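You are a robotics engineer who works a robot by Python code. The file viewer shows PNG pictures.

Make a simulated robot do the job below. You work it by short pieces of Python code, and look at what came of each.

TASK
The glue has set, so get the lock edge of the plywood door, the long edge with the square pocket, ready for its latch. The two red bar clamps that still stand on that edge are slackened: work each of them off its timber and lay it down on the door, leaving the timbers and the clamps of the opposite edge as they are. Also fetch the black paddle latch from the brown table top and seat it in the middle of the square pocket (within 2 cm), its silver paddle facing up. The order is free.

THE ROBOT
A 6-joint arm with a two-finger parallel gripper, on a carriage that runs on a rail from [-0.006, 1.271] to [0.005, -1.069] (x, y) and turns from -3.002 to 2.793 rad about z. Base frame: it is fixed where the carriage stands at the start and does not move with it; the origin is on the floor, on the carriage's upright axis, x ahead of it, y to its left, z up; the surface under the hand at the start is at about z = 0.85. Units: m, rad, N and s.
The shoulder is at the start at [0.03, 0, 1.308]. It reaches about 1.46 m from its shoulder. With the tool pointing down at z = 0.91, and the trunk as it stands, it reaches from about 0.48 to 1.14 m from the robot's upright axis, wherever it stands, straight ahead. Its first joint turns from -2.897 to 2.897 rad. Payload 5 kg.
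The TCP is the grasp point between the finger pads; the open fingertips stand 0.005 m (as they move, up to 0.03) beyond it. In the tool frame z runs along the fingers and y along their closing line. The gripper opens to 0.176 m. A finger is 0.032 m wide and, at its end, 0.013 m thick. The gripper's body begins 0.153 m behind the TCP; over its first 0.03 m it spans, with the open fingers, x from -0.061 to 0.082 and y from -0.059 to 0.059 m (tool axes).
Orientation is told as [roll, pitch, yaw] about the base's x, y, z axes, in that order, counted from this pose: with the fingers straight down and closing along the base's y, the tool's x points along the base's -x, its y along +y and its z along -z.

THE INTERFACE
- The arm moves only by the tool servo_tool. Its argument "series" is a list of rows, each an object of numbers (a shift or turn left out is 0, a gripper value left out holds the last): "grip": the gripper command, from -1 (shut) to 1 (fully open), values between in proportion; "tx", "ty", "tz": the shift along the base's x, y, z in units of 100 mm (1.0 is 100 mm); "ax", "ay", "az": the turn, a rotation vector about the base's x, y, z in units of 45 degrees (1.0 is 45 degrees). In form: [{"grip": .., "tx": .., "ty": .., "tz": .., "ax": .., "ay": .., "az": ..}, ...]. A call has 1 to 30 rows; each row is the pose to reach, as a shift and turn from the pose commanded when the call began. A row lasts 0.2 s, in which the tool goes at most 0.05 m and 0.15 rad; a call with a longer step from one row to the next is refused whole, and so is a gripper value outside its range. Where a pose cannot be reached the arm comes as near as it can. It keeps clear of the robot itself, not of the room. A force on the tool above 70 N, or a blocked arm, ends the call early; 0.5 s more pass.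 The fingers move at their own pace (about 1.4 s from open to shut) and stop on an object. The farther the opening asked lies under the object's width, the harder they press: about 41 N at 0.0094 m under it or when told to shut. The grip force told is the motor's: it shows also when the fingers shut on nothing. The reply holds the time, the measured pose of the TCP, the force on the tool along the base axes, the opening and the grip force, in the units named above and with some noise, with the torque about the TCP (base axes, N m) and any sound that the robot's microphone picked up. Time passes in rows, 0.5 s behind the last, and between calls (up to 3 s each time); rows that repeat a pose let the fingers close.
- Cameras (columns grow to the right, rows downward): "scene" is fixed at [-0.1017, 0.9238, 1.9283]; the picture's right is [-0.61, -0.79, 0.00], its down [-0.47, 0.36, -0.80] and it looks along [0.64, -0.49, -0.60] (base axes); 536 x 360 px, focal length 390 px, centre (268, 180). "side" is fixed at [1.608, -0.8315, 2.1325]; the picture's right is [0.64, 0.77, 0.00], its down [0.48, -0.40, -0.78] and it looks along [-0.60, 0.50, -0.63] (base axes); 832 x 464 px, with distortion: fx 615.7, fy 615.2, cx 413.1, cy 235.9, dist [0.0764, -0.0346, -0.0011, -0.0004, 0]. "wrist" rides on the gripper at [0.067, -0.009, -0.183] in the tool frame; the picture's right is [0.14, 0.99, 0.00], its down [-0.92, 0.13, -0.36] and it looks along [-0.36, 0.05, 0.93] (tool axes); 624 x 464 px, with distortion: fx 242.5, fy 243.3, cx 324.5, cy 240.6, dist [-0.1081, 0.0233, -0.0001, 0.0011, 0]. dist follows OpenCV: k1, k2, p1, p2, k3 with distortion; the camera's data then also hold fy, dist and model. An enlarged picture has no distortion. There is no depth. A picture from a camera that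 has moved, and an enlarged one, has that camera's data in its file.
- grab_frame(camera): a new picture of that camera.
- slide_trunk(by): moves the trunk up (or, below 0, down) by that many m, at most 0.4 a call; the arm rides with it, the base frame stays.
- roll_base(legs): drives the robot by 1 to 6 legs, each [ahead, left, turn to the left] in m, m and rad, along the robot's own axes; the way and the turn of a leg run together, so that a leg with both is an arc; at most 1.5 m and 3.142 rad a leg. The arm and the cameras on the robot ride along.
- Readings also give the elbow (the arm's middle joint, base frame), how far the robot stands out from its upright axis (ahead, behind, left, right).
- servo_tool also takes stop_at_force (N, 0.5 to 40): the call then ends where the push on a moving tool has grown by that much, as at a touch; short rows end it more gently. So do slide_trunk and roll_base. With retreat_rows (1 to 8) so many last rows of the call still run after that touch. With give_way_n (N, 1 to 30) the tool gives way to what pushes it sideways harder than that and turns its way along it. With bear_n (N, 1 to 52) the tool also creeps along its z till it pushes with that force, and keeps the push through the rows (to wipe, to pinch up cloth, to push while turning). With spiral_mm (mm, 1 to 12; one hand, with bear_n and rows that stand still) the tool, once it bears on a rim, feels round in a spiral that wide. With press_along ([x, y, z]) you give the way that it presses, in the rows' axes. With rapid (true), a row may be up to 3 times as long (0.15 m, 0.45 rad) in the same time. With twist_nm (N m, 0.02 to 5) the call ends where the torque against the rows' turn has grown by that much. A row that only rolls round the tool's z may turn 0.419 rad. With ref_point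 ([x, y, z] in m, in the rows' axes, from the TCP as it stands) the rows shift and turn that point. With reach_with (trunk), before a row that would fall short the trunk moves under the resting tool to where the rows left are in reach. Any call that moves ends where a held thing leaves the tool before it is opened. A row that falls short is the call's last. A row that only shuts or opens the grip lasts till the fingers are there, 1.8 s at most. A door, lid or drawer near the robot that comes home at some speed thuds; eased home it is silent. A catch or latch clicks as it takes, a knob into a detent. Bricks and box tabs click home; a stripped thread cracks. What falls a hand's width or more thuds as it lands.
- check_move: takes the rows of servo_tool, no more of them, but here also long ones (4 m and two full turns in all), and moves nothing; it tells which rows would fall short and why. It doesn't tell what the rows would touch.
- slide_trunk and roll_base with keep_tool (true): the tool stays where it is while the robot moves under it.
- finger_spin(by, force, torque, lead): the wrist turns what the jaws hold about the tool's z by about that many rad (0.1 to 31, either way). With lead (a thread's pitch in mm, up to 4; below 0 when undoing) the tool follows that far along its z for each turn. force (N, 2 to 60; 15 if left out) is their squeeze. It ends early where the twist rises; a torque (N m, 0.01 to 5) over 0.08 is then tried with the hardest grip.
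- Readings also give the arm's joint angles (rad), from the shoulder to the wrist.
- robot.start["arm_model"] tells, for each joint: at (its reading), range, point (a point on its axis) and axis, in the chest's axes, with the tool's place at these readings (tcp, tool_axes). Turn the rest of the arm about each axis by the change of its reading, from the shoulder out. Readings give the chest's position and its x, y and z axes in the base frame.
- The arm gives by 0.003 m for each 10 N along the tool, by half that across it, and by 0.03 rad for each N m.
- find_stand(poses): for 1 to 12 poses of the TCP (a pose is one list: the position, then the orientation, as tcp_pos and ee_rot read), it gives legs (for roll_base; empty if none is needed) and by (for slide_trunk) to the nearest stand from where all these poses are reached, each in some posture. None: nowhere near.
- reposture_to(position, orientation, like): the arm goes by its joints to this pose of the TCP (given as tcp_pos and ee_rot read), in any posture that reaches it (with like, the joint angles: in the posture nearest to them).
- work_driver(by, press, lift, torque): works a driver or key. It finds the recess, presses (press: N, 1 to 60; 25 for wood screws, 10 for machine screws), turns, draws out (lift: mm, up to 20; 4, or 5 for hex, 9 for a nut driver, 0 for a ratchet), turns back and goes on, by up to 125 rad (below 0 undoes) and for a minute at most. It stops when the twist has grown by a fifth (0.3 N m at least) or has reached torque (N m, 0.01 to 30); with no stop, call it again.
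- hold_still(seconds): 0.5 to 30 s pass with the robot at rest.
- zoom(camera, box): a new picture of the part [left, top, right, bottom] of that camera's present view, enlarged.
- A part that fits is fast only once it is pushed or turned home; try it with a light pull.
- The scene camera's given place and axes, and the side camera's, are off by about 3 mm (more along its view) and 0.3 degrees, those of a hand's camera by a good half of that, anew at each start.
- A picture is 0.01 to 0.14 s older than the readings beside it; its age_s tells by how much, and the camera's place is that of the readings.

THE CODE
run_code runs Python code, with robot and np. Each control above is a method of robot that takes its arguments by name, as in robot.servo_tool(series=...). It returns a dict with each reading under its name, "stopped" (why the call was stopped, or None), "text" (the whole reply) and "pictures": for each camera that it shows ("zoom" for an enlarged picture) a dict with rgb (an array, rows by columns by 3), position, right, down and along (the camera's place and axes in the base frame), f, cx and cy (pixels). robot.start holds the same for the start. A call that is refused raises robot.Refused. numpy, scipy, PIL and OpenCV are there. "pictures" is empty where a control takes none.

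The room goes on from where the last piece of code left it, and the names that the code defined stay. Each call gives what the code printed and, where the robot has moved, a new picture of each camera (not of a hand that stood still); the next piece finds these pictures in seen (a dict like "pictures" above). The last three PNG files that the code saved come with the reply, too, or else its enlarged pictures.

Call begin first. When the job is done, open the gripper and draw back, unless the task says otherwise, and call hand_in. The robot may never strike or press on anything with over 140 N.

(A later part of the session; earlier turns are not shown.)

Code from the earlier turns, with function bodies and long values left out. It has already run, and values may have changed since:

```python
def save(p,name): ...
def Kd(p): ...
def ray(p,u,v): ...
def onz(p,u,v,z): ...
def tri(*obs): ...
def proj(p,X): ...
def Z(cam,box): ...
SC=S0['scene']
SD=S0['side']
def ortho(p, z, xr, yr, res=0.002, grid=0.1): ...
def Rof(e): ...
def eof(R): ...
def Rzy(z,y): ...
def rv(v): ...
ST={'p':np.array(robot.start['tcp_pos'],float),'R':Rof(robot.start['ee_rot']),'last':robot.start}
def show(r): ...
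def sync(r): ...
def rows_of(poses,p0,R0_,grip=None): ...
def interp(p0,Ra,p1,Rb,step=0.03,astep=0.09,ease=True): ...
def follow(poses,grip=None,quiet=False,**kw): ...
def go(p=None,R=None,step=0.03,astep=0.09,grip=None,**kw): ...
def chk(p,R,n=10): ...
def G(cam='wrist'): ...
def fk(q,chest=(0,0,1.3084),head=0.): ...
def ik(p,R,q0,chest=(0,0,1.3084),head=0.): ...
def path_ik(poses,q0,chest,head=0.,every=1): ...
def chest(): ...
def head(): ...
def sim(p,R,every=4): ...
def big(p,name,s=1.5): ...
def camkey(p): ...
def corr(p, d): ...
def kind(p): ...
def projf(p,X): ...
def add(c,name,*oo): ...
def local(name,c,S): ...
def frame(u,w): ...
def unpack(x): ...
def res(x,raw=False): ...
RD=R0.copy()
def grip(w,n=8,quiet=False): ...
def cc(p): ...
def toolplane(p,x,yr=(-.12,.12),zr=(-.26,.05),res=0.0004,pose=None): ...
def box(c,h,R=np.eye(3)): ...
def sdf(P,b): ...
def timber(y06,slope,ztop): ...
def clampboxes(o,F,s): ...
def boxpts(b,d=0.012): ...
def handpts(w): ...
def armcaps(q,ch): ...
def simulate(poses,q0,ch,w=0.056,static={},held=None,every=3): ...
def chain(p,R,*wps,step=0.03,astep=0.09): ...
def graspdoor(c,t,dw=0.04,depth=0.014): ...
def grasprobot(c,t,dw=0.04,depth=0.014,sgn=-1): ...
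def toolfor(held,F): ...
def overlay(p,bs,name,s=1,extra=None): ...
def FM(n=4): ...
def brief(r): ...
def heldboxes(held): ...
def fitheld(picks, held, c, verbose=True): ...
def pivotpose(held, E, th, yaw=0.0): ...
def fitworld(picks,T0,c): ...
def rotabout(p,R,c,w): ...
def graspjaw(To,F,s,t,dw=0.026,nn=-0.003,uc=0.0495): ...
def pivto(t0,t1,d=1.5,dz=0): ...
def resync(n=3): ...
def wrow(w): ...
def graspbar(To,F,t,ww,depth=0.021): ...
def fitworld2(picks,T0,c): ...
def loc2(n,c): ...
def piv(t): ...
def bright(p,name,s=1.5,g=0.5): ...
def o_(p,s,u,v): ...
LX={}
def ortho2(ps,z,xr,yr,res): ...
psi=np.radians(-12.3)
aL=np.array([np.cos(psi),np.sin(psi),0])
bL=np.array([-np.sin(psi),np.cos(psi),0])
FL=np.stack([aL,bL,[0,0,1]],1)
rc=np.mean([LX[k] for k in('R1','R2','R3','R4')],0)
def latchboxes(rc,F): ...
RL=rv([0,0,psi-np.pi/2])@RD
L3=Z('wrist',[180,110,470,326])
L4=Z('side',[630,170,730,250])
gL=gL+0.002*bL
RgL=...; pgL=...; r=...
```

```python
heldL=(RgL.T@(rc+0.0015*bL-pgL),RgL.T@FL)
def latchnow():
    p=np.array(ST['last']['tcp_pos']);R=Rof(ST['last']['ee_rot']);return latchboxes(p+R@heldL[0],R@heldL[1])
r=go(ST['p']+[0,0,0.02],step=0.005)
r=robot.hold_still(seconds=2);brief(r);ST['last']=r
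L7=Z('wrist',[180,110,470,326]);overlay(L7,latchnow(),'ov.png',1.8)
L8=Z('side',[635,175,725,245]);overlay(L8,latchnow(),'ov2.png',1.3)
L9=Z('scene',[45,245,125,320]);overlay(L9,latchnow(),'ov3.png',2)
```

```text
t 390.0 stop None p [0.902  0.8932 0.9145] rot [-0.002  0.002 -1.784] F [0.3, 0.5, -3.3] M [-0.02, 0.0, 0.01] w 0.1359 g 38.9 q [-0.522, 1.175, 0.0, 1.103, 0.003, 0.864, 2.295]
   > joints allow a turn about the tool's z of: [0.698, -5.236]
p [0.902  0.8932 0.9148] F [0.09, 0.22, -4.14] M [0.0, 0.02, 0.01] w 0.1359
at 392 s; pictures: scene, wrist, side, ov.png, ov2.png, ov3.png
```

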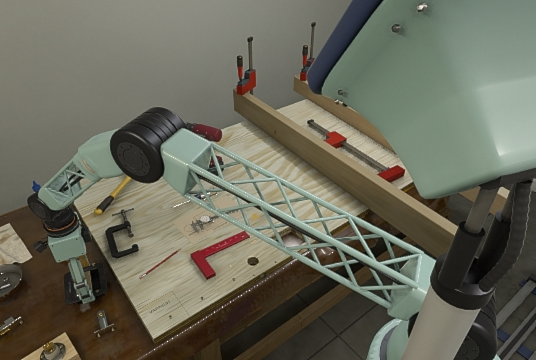

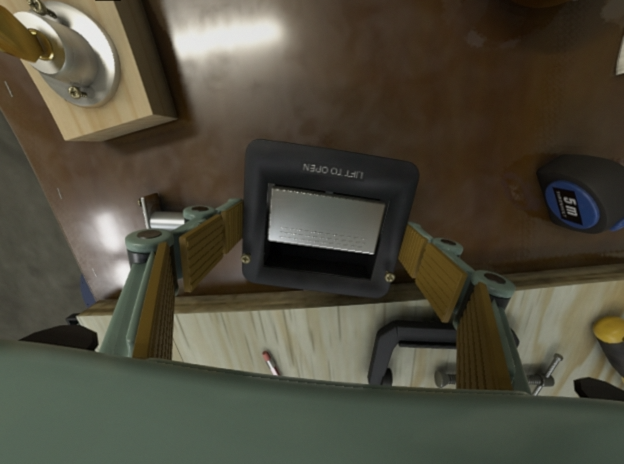

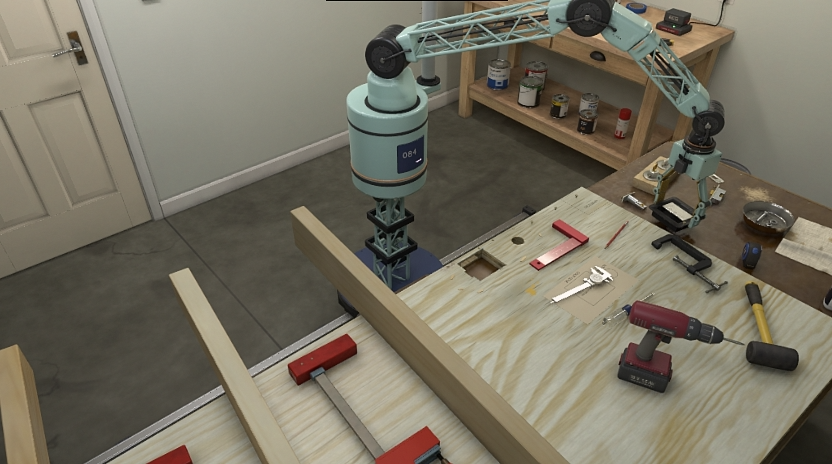

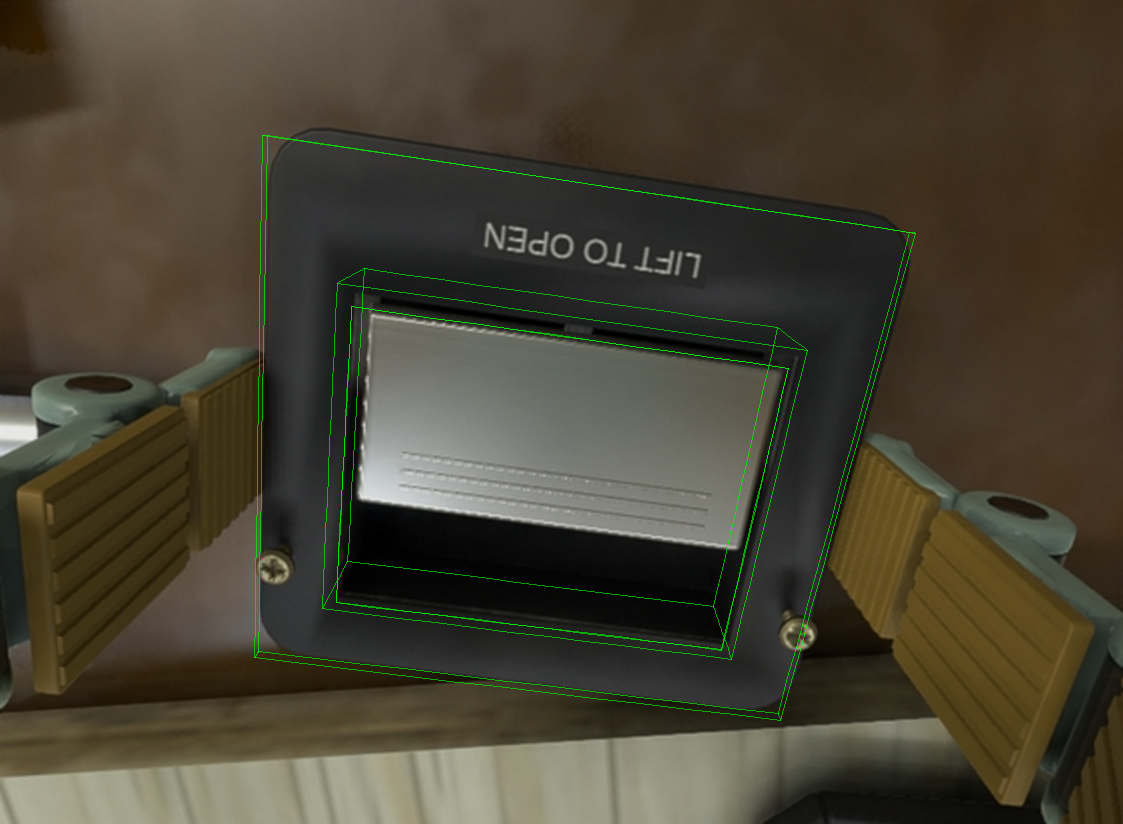

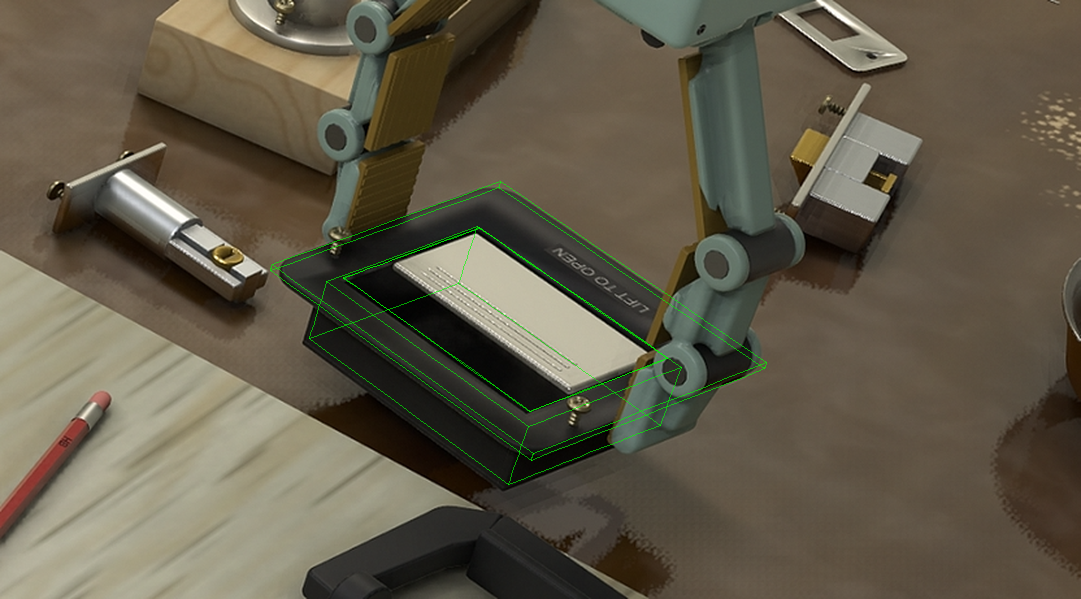

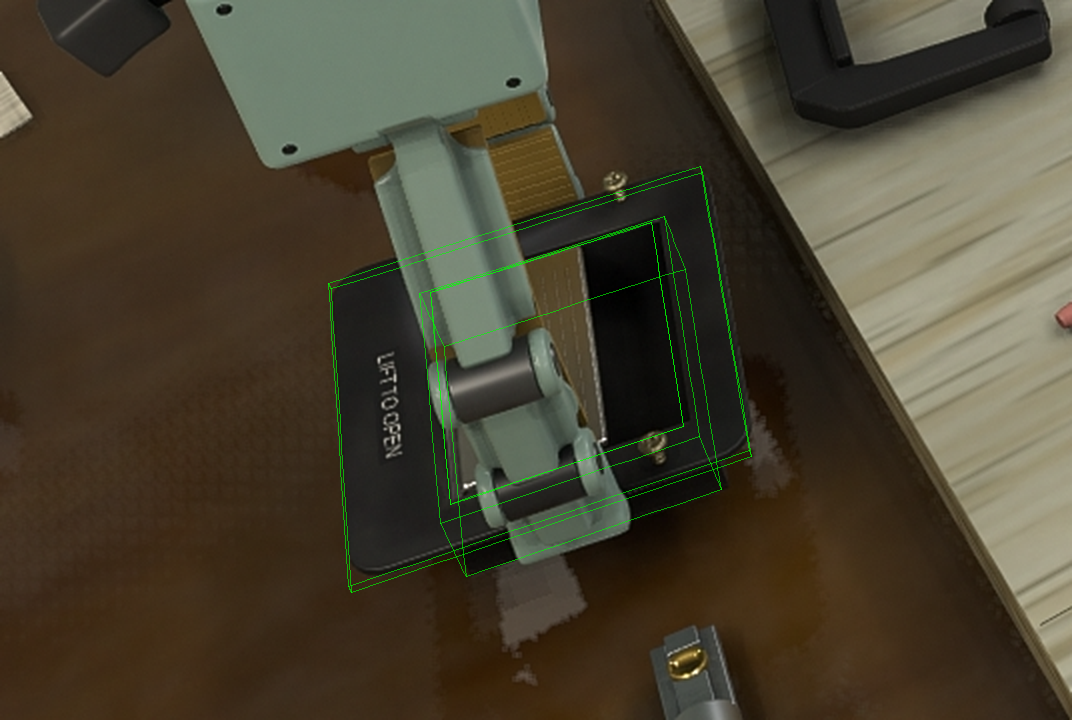

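```python
r=go(ST['p']+[0,0,0.10],step=0.02,quiet=True)
r=go([0.78,0.56,1.02],rv([0,0,-0.9])@RD,step=0.025,astep=0.07,quiet=True)
r=go([0.6628,0.2342,1.0],RD,step=0.025,astep=0.07,quiet=True);resync(2)
r=go([0.6628,0.2342,0.94],RD,step=0.015);r=robot.hold_still(seconds=0.5);ST['last']=r;brief(r)
PK=box([0.6633,0.2342,0.872],[0.0498,0.0548,0.017])
M1=Z('wrist',[180,110,470,326]);overlay(M1,latchnow()+[PK],'ov.png',1.8)
M2=Z('side',[435,215,535,290]);overlay(M2,latchnow()[1:2]+[PK],'ov2.png',1.4)
M3=Z('scene',[245,190,335,265]);overlay(M3,latchnow()[1:2]+[PK],'ov3.png',2)
```

```text
t 404.3 stop None p [0.6623 0.2341 0.9401] rot [ 0.002 -0.008  0.002] F [0.7, 0.8, -4.3] M [-0.01, -0.03, 0.0] w 0.1359 g 38.9 q [0.25, 0.817, 0.0, 2.096, 0.019, 0.222, -0.281]
   > joints allow a turn about the tool's z of: [3.316, -2.793]
p [0.6623 0.2341 0.9402] F [0.17, -0.05, -3.77] M [0.02, -0.03, 0.01] w 0.1359
at 405 s; pictures: scene, wrist, side, ov.png, ov2.png, ov3.png
```

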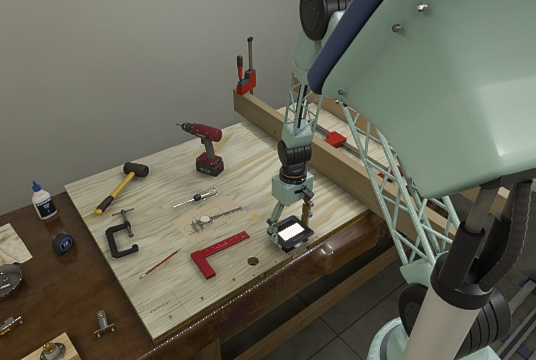

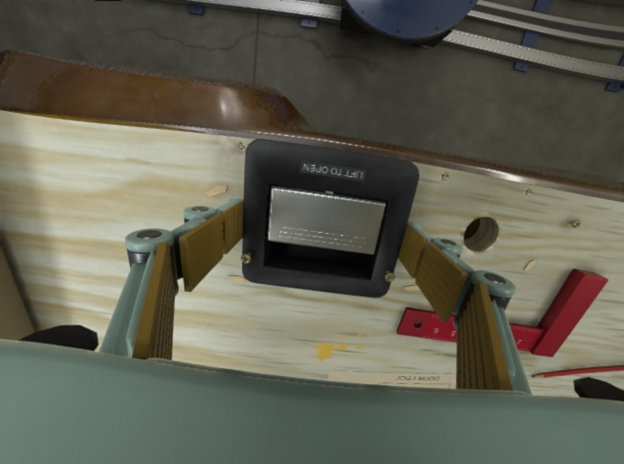

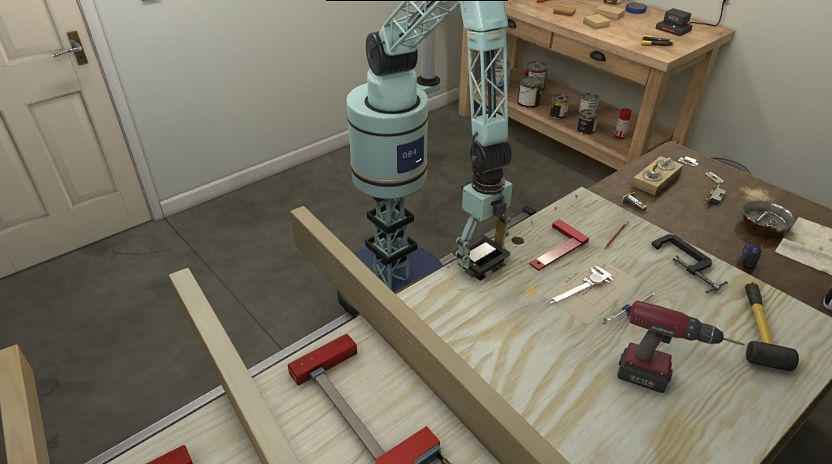

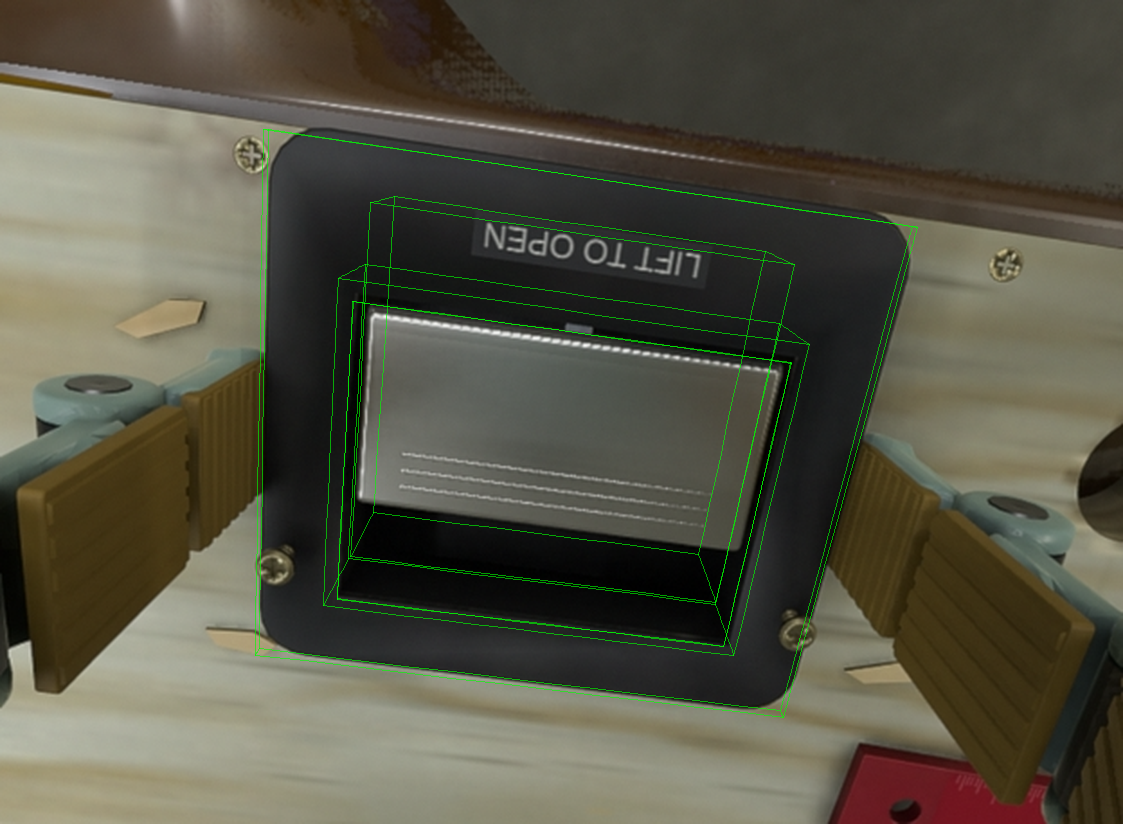

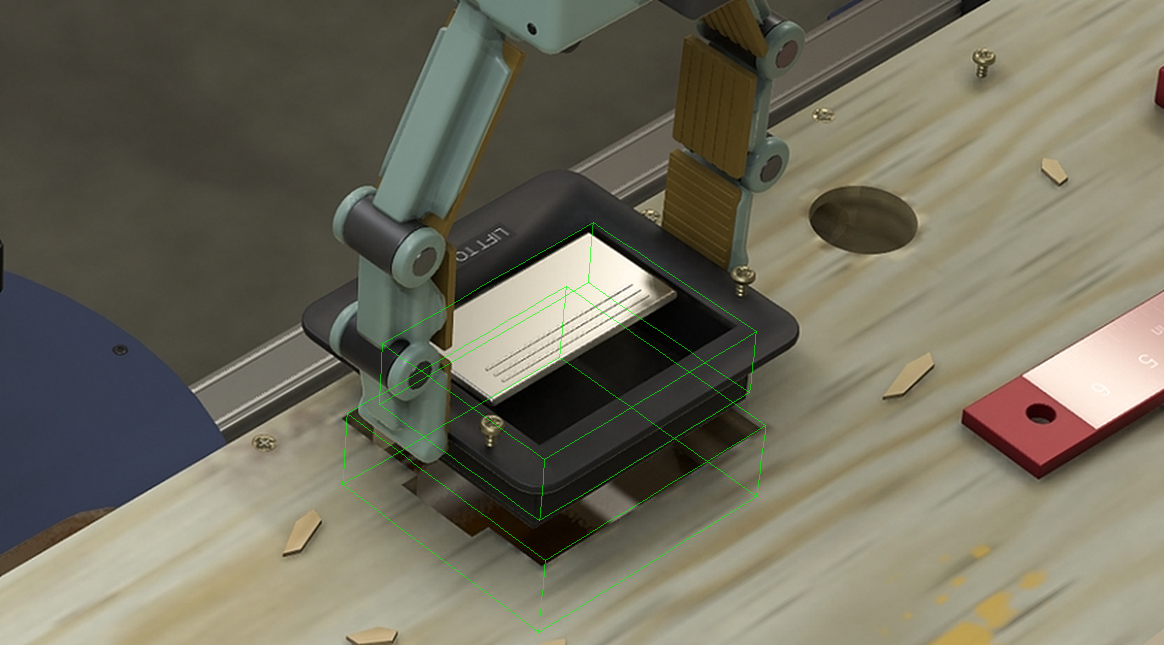

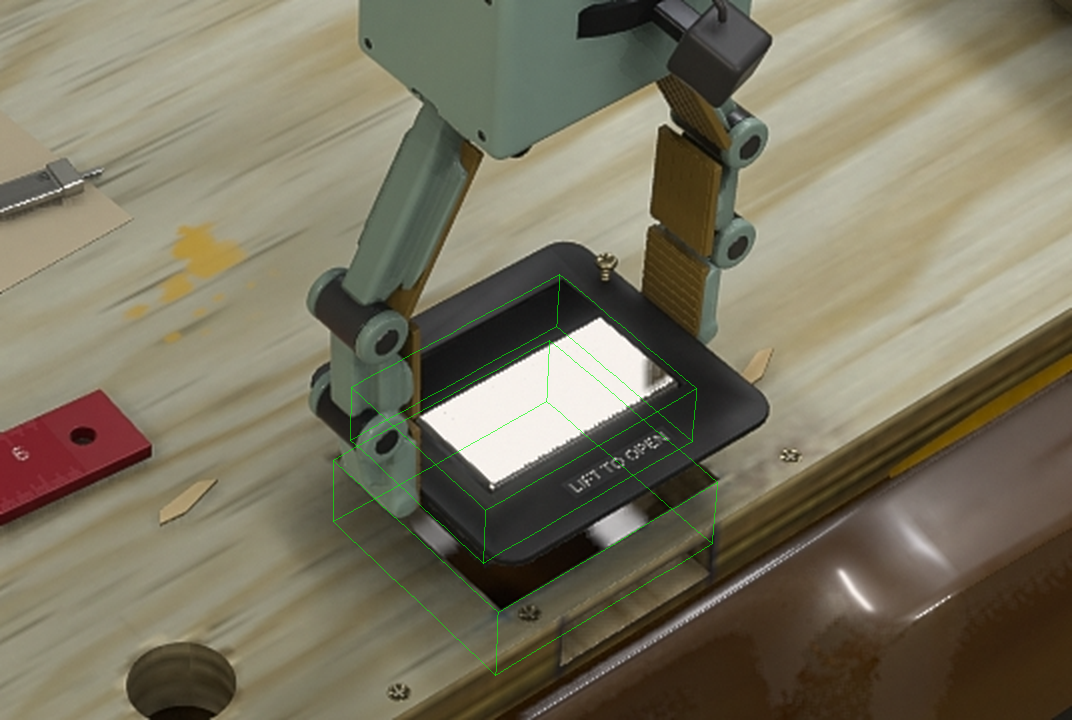

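```python
r=go([0.6628,0.2342,0.903],step=0.002,stop_at_force=3)
r=robot.hold_still(seconds=1);brief(r);ST['last']=r
M4=Z('side',[440,225,530,290]);bright(M4,'a.png',1.4,0.75)
M5=Z('scene',[250,205,330,265]);bright(M5,'b.png',2,0.75)
```

```text
STOP/short stopped in row 15: the force on the tool changed by as much as was asked; the commanded pose now lies on the row's line, as far along as the tool got 0.013448419981544269
t 408.3 stop stopped in row 15: the force on the tool changed by as much as was asked; the commanded pose now lies on the row's line, as far along as the tool got p [0.6637 0.2349 0.9164] rot [ 0.003 -0.006  0.001] F [0.2, -0.3, -3.3] M [0.01, 0.04, -0.01] w 0.1359 g 39.3 q [0.25, 0.852, 0.0, 2.093, 0.023, 0.192, -0.281]
   > joints allow a turn about the tool's z of: [3.316, -2.793]
   > stopped in row 15: the force on the tool changed by as much as was asked; the commanded pose now lies on the row's line, as far along as the tool got
p [0.6637 0.2348 0.9164] F [-0.06, 0.24, -2.94] M [0.03, 0.02, -0.01] w 0.1359
at 409 s; pictures: scene, wrist, side, a.png, b.png
```

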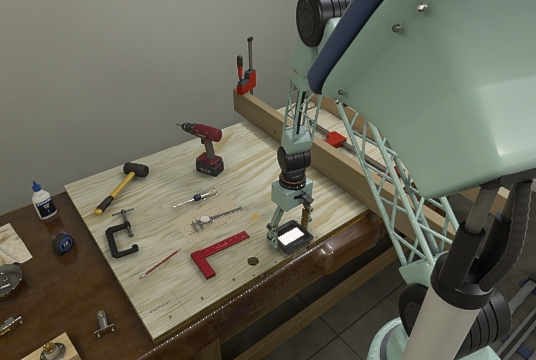

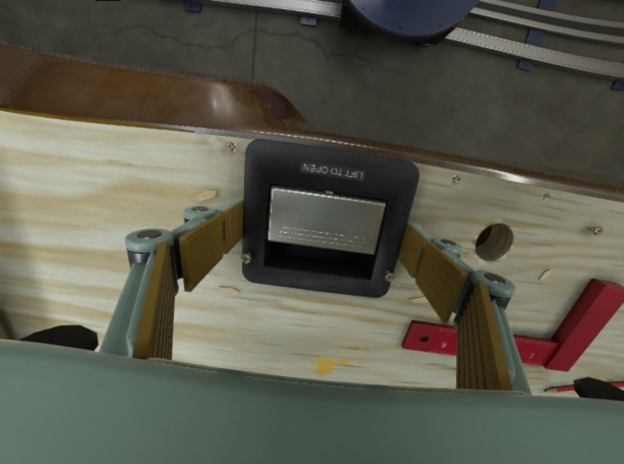

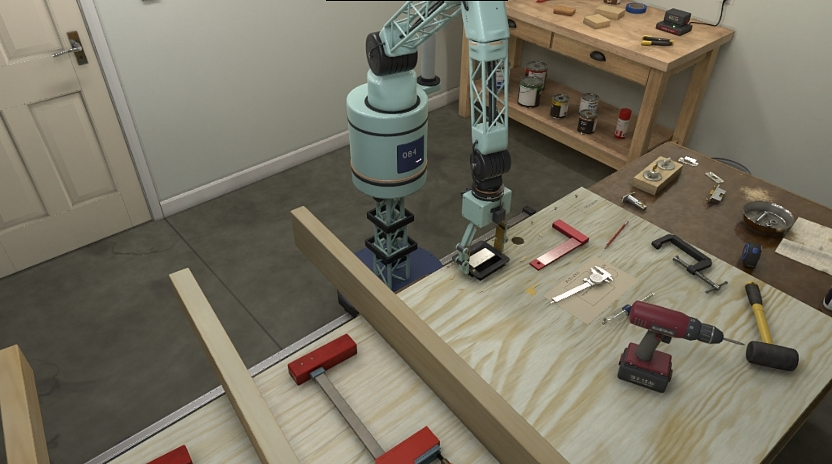

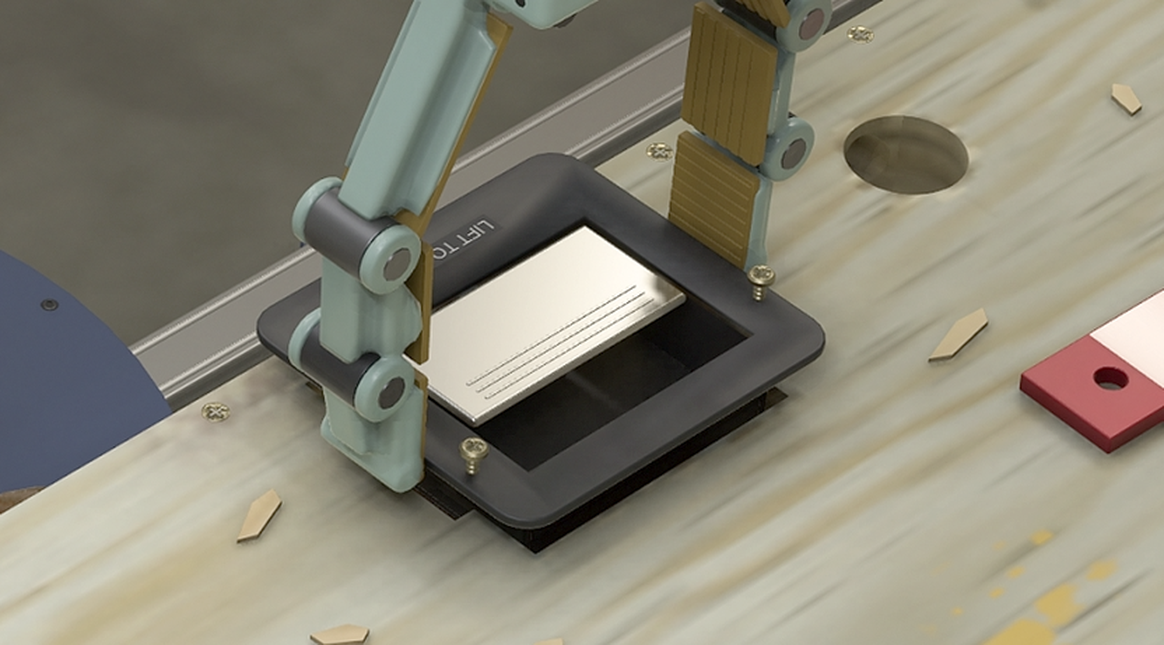

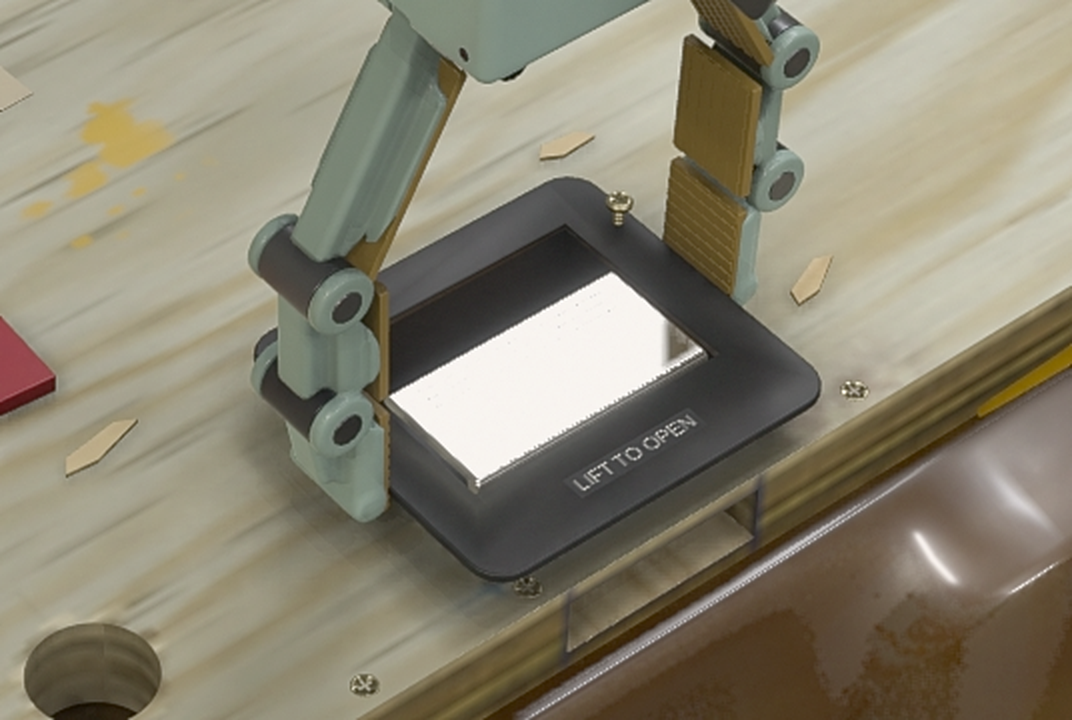

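```python
def avg(n=4):
    rs=[robot.hold_still(seconds=0.5) for _ in range(n)];ST['last']=rs[-1]
    F=np.mean([r['mean force'] for r in rs],0);M=np.mean([r['moment'] for r in rs],0)
    print('p',np.mean([r['tcp_pos'] for r in rs],0),'rot',np.mean([r['ee_rot'] for r in rs],0),'F',np.round(F,2),'M',np.round(M,3),'w',rs[-1]['width']);return F,M
avg()
for k in range(4):
    r=follow([(ST['p']-[0,0,0.001],ST['R'])]*2,quiet=True)
    F,M=avg(3)
    if F[2]>2: break
```

```text
p [0.6637 0.2348 0.9164] rot [ 0.003 -0.006  0.001] F [-0.12  0.12 -3.03] M [0.022 0.048 0.012] w 0.1359
p [0.6637 0.2348 0.9162] rot [ 0.0027 -0.001   0.001 ] F [ 0.27  0.17 -0.44] M [ 0.013  0.197 -0.013] w 0.1359
p [0.6638 0.2348 0.916 ] rot [0.004  0.0023 0.002 ] F [0.65 0.56 2.46] M [ 0.02   0.33  -0.033] w 0.1359
at 415 s; pictures: scene, wrist, side
```

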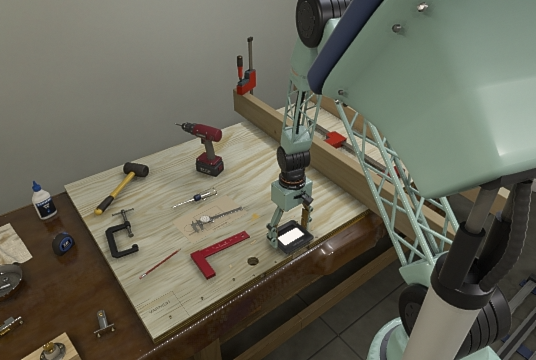

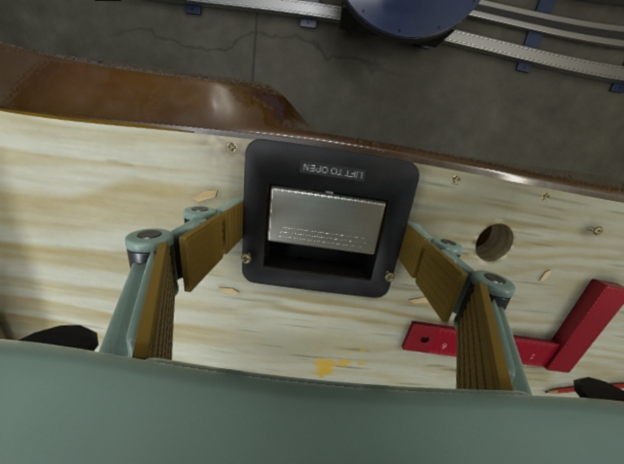

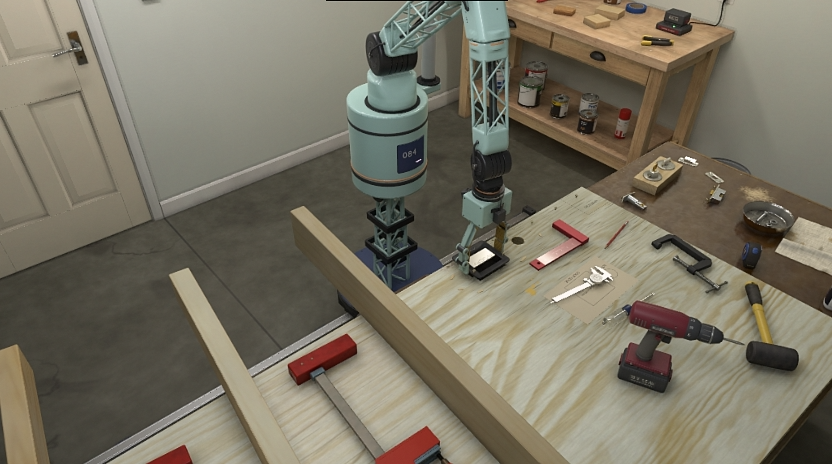

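```python
sync(ST['last'])
r=go([0.6637,0.2348,0.95],RD,step=0.006,quiet=True);brief(r)
r=go([0.6637,0.2348,1.03],RD,step=0.02,quiet=True)
Rv=rv([0,0,-0.3])@rv([0,np.radians(62),0])@RD;print(Rv)
chk([0.64,0.27,1.03],Rv)
sim([0.64,0.27,1.03],Rv)
```

```text
p [0.6628 0.2346 0.9473] F [-0.5, -0.1, -3.6] M [-0.01, -0.06, 0.01] w 0.1359 
[[-0.4485  0.2955 -0.8435]
 [ 0.1387  0.9553  0.2609]
 [ 0.8829  0.     -0.4695]]
every row is in reach
0 [0.663 0.236 1.03 ] q [ 0.25  0.69  2.07 -0.01  0.41 -0.24] err 0.0000 elb [0.46 0.29 1.78] wr [0.67 0.23 1.36]
4 [0.656 0.246 1.03 ] q [ 0.23  0.79  1.86 -0.02  0.83 -0.14] err 0.0000 elb [0.51 0.29 1.74] wr [0.76 0.22 1.34]
8 [0.649 0.256 1.03 ] q [ 0.23  0.93  1.63  0.    1.25 -0.06] err 0.0000 elb [0.56 0.28 1.66] wr [0.85 0.21 1.29]
12 [0.642 0.267 1.03 ] q [0.24 1.09 1.43 0.04 1.62 0.02] err 0.0000 elb [0.61 0.26 1.57] wr [0.91 0.19 1.21]
14 [0.64 0.27 1.03] q [0.24 1.14 1.38 0.05 1.7  0.04] err 0.0000 elb [0.62 0.26 1.54] wr [0.92 0.18 1.19]
at 419 s; pictures: scene, wrist, side
```

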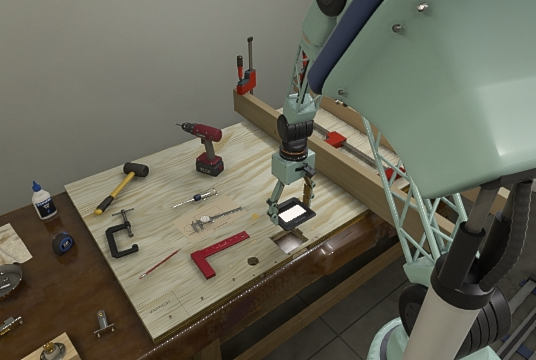

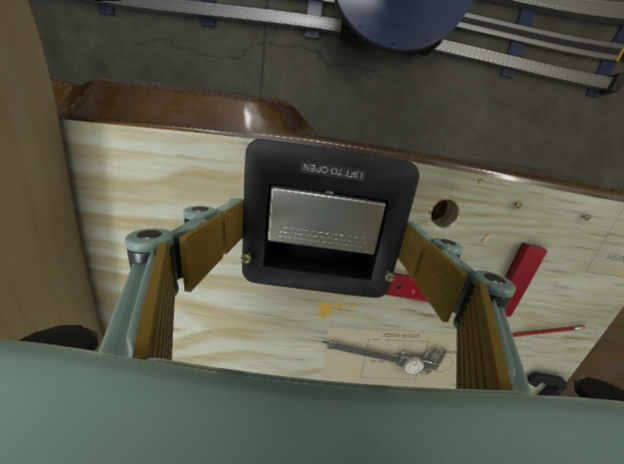

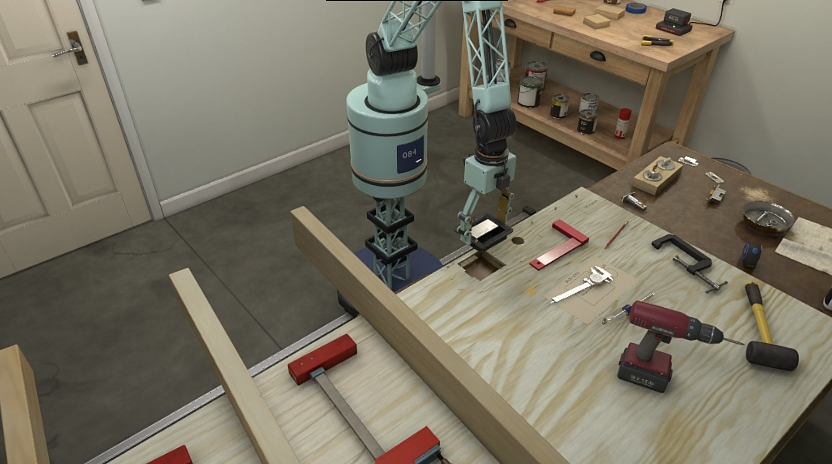

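```python
Rv=rv([0,0,-0.45])@rv([0,np.radians(62),0])@RD
r=go([0.67,0.30,1.03],Rv,astep=0.06);r=robot.hold_still(seconds=0.5);ST['last']=r
c=proj(cc(SC),ST['p']+0.02*Rv[:,2])[0];print(c)
U1=Z('scene',[int(c[0]-45),int(c[1]-30),int(c[0]+45),int(c[1]+30)]);bright(U1,'a.png',2.2,0.55);overlay(U1,latchnow()[:2],'b.png',2.2)
c=proj(cc(SD),ST['p']+0.02*Rv[:,2])[0];print(c)
U2=Z('side',[int(c[0]-55),int(c[1]-35),int(c[0]+55),int(c[1]+35)]);bright(U2,'c.png',1.4,0.55)
```

```text
t 424.0 stop None p [0.6697 0.3    1.0281] rot [ 0.002  1.072 -0.447] F [0.5, -0.2, -4.8] M [0.0, -0.06, -0.01] w 0.1359 g 39.5 q [0.237, 1.148, 0.0, 1.34, 0.18, 1.714, 0.122]
   > joints allow a turn about the tool's z of: [2.793, -3.142]
[275.14   222.5048]
[500.355  218.6506]
at 424 s; pictures: scene, wrist, side, a.png, b.png, c.png
```

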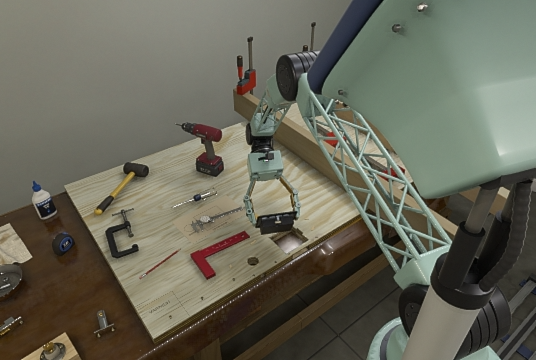

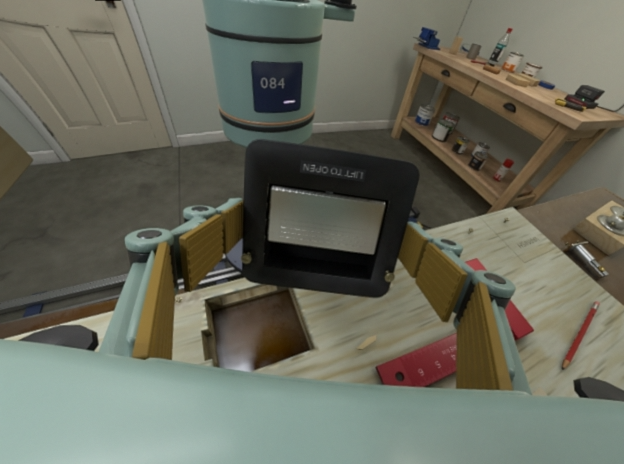

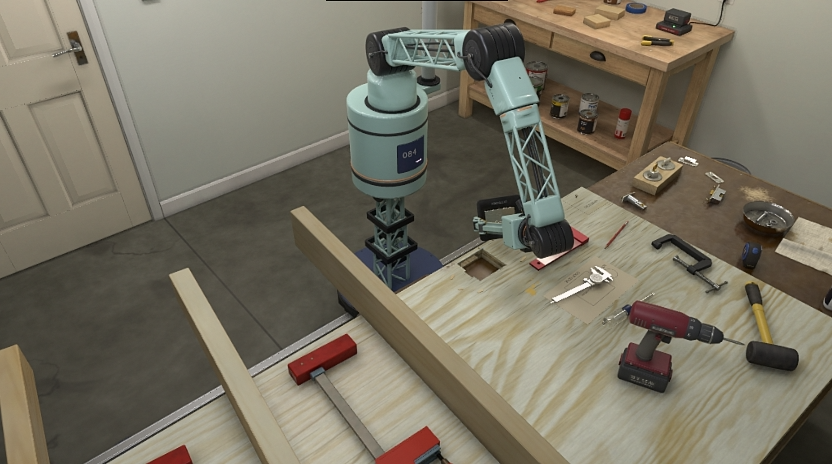

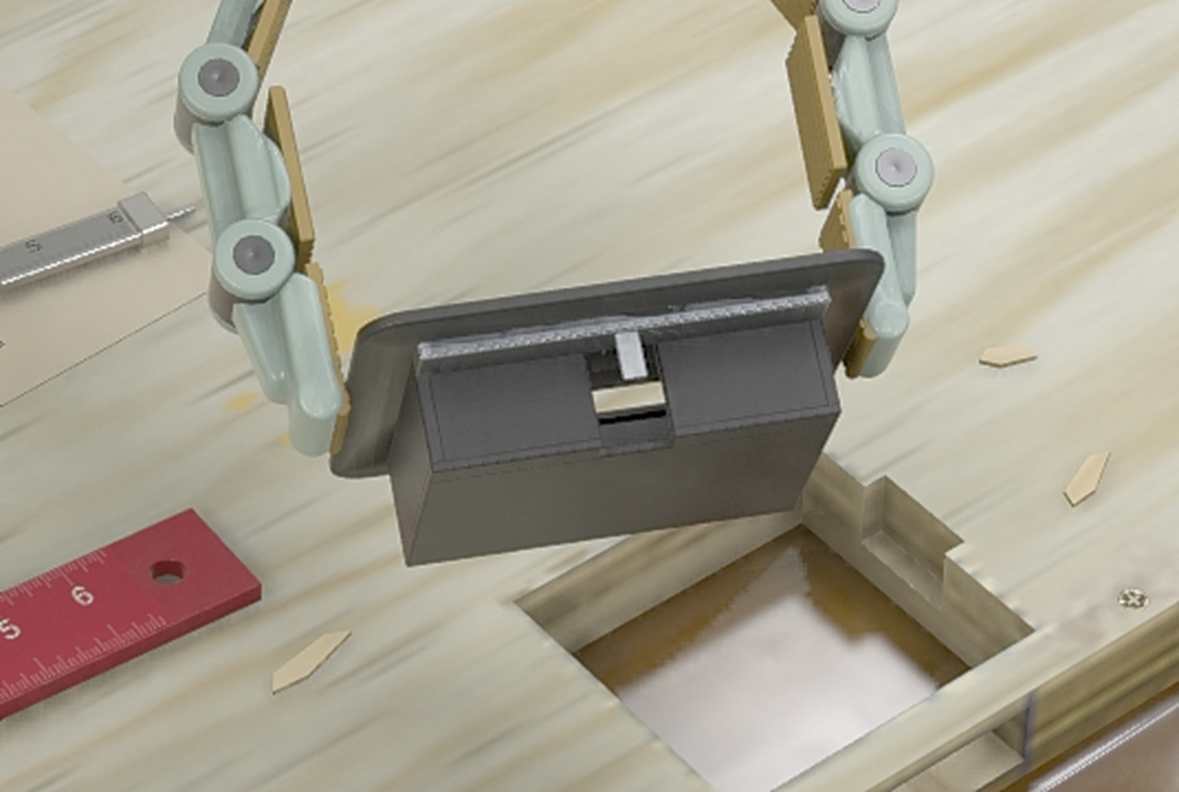

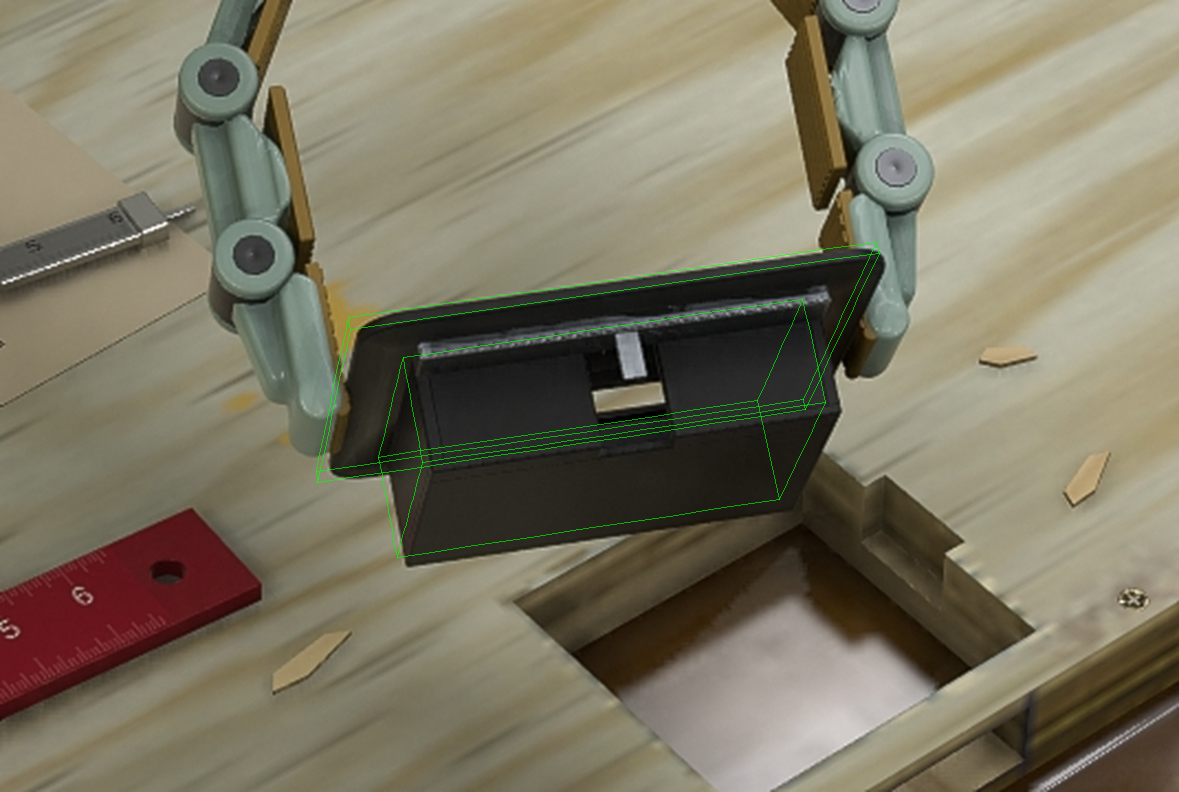

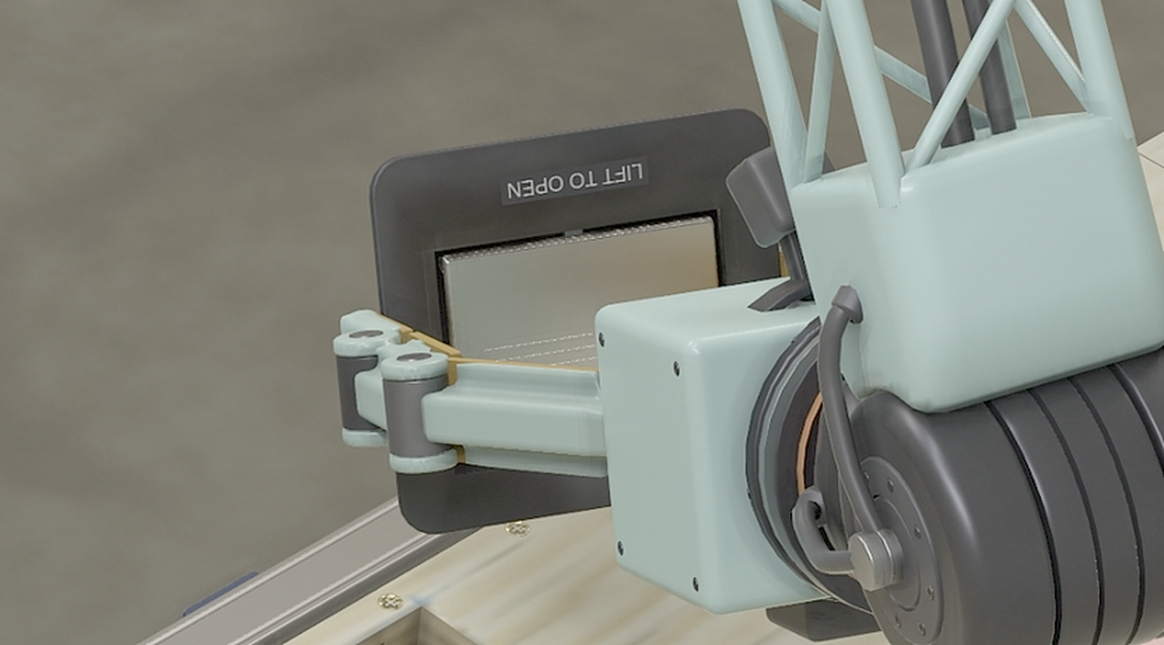

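```python
r=go([0.6645,0.2345,1.03],RD,astep=0.06,quiet=True);resync(2)
r=go([0.6645,0.2345,0.94],RD,step=0.015,quiet=True);resync(2)
r=go([0.6645,0.2345,0.921],RD,step=0.002,stop_at_force=3)
F,M=avg(2)
if not r['stopped']:
    for k in range(10):
        r=follow([(ST['p']+[0.001,0,0],ST['R'])]*2,quiet=True)
        F,M=avg(2)
        if F[0]<-1.5: break
```

```text
t 436.3 stop None p [0.6651 0.2347 0.9205] rot [-0.003 -0.003  0.   ] F [0.4, 0.5, -3.6] M [-0.04, 0.01, 0.01] w 0.1359 g 39.2 q [0.244, 0.846, 0.0, 2.089, -0.009, 0.201, -0.244]
   > joints allow a turn about the tool's z of: [3.316, -2.793]
p [0.6652 0.2346 0.9207] rot [-0.003 -0.003  0.   ] F [ 0.12 -0.32 -4.14] M [-0.01   0.005  0.025] w 0.1359
p [0.6666 0.2344 0.9197] rot [0.001 0.002 0.   ] F [-0.1  0.3 -4. ] M [-0.005 -0.015  0.01 ] w 0.1359
p [0.6667 0.2351 0.9205] rot [0.001 0.002 0.   ] F [-0.1   0.15 -4.03] M [ 0.    -0.015  0.01 ] w 0.1359
p [0.6686 0.2344 0.9193] rot [0.001 0.002 0.   ] F [-0.01  0.09 -4.18] M [-0.02  -0.025  0.01 ] w 0.1359
p [0.6688 0.2337 0.9188] rot [0.001 0.002 0.   ] F [ 0.26  0.22 -4.34] M [-0.01  0.    0.02] w 0.1359
p [0.6688 0.2337 0.9188] rot [0.001 0.002 0.   ] F [ 0.06 -0.02 -4.15] M [-0.02  -0.02  -0.005] w 0.1359
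p [0.6706 0.2336 0.9205] rot [0.004  0.0035 0.004 ] F [-2.58  0.75 -3.92] M [0.025 0.085 0.165] w 0.1359
at 447 s; pictures: scene, wrist, side
```

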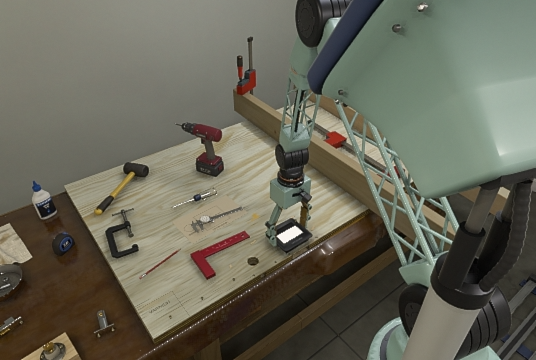

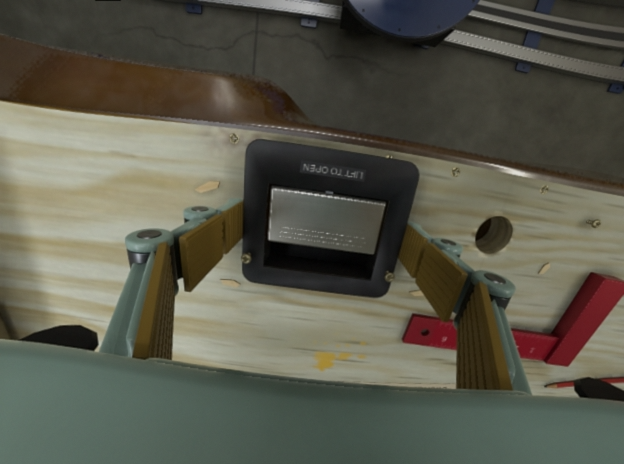

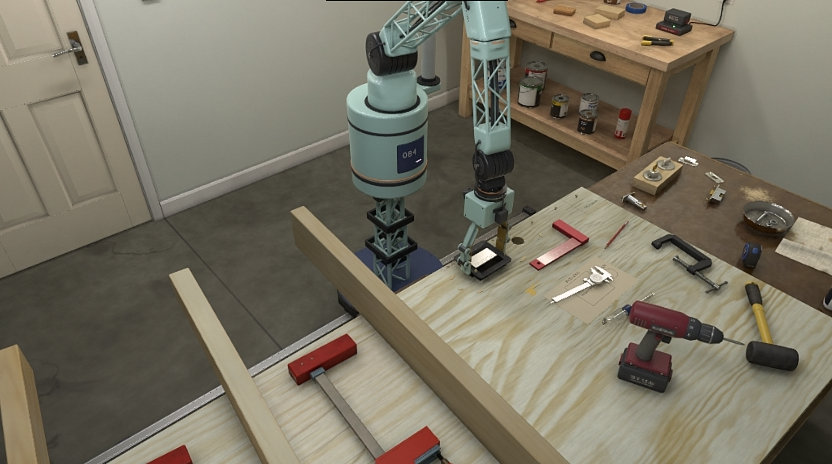

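```python
r=follow([(ST['p']+[-0.0013,0.0003,0],ST['R'])]*2,quiet=True);F,M=avg(2)
r=go(ST['p']+[0,0,-0.019],step=0.0015,stop_at_force=4)
F,M=avg(2)
M6=Z('side',[440,225,530,290]);bright(M6,'a.png',1.4,0.75)
M7=Z('scene',[250,205,330,265]);bright(M7,'b.png',2,0.75)
```

```text
p [0.6704 0.2335 0.9203] rot [0.004 0.003 0.002] F [-1.72  0.22 -3.84] M [ 0.02  -0.005  0.12 ] w 0.1359
STOP/short stopped in row 13: the force on the tool changed by as much as was asked; the commanded pose now lies on the row's line, as far along as the tool got 0.0024413111231466854
t 451.5 stop stopped in row 13: the force on the tool changed by as much as was asked; the commanded pose now lies on the row's line, as far along as the tool got p [0.6688 0.233  0.9036] rot [-0.001 -0.002  0.001] F [-0.4, 0.1, -3.4] M [-0.05, 0.09, 0.06] w 0.1359 g 38.8 q [0.244, 0.874, 0.0, 2.073, 0.005, 0.192, -0.262]
   > joints allow a turn about the tool's z of: [3.316, -2.793]
   > stopped in row 13: the force on the tool changed by as much as was asked; the commanded pose now lies on the row's line, as far along as the tool got
p [0.6688 0.233  0.9036] rot [-0.001 -0.004  0.001] F [ 0.12  0.24 -3.19] M [-0.085  0.025  0.015] w 0.1359
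at 452 s; pictures: scene, wrist, side, a.png, b.png
```

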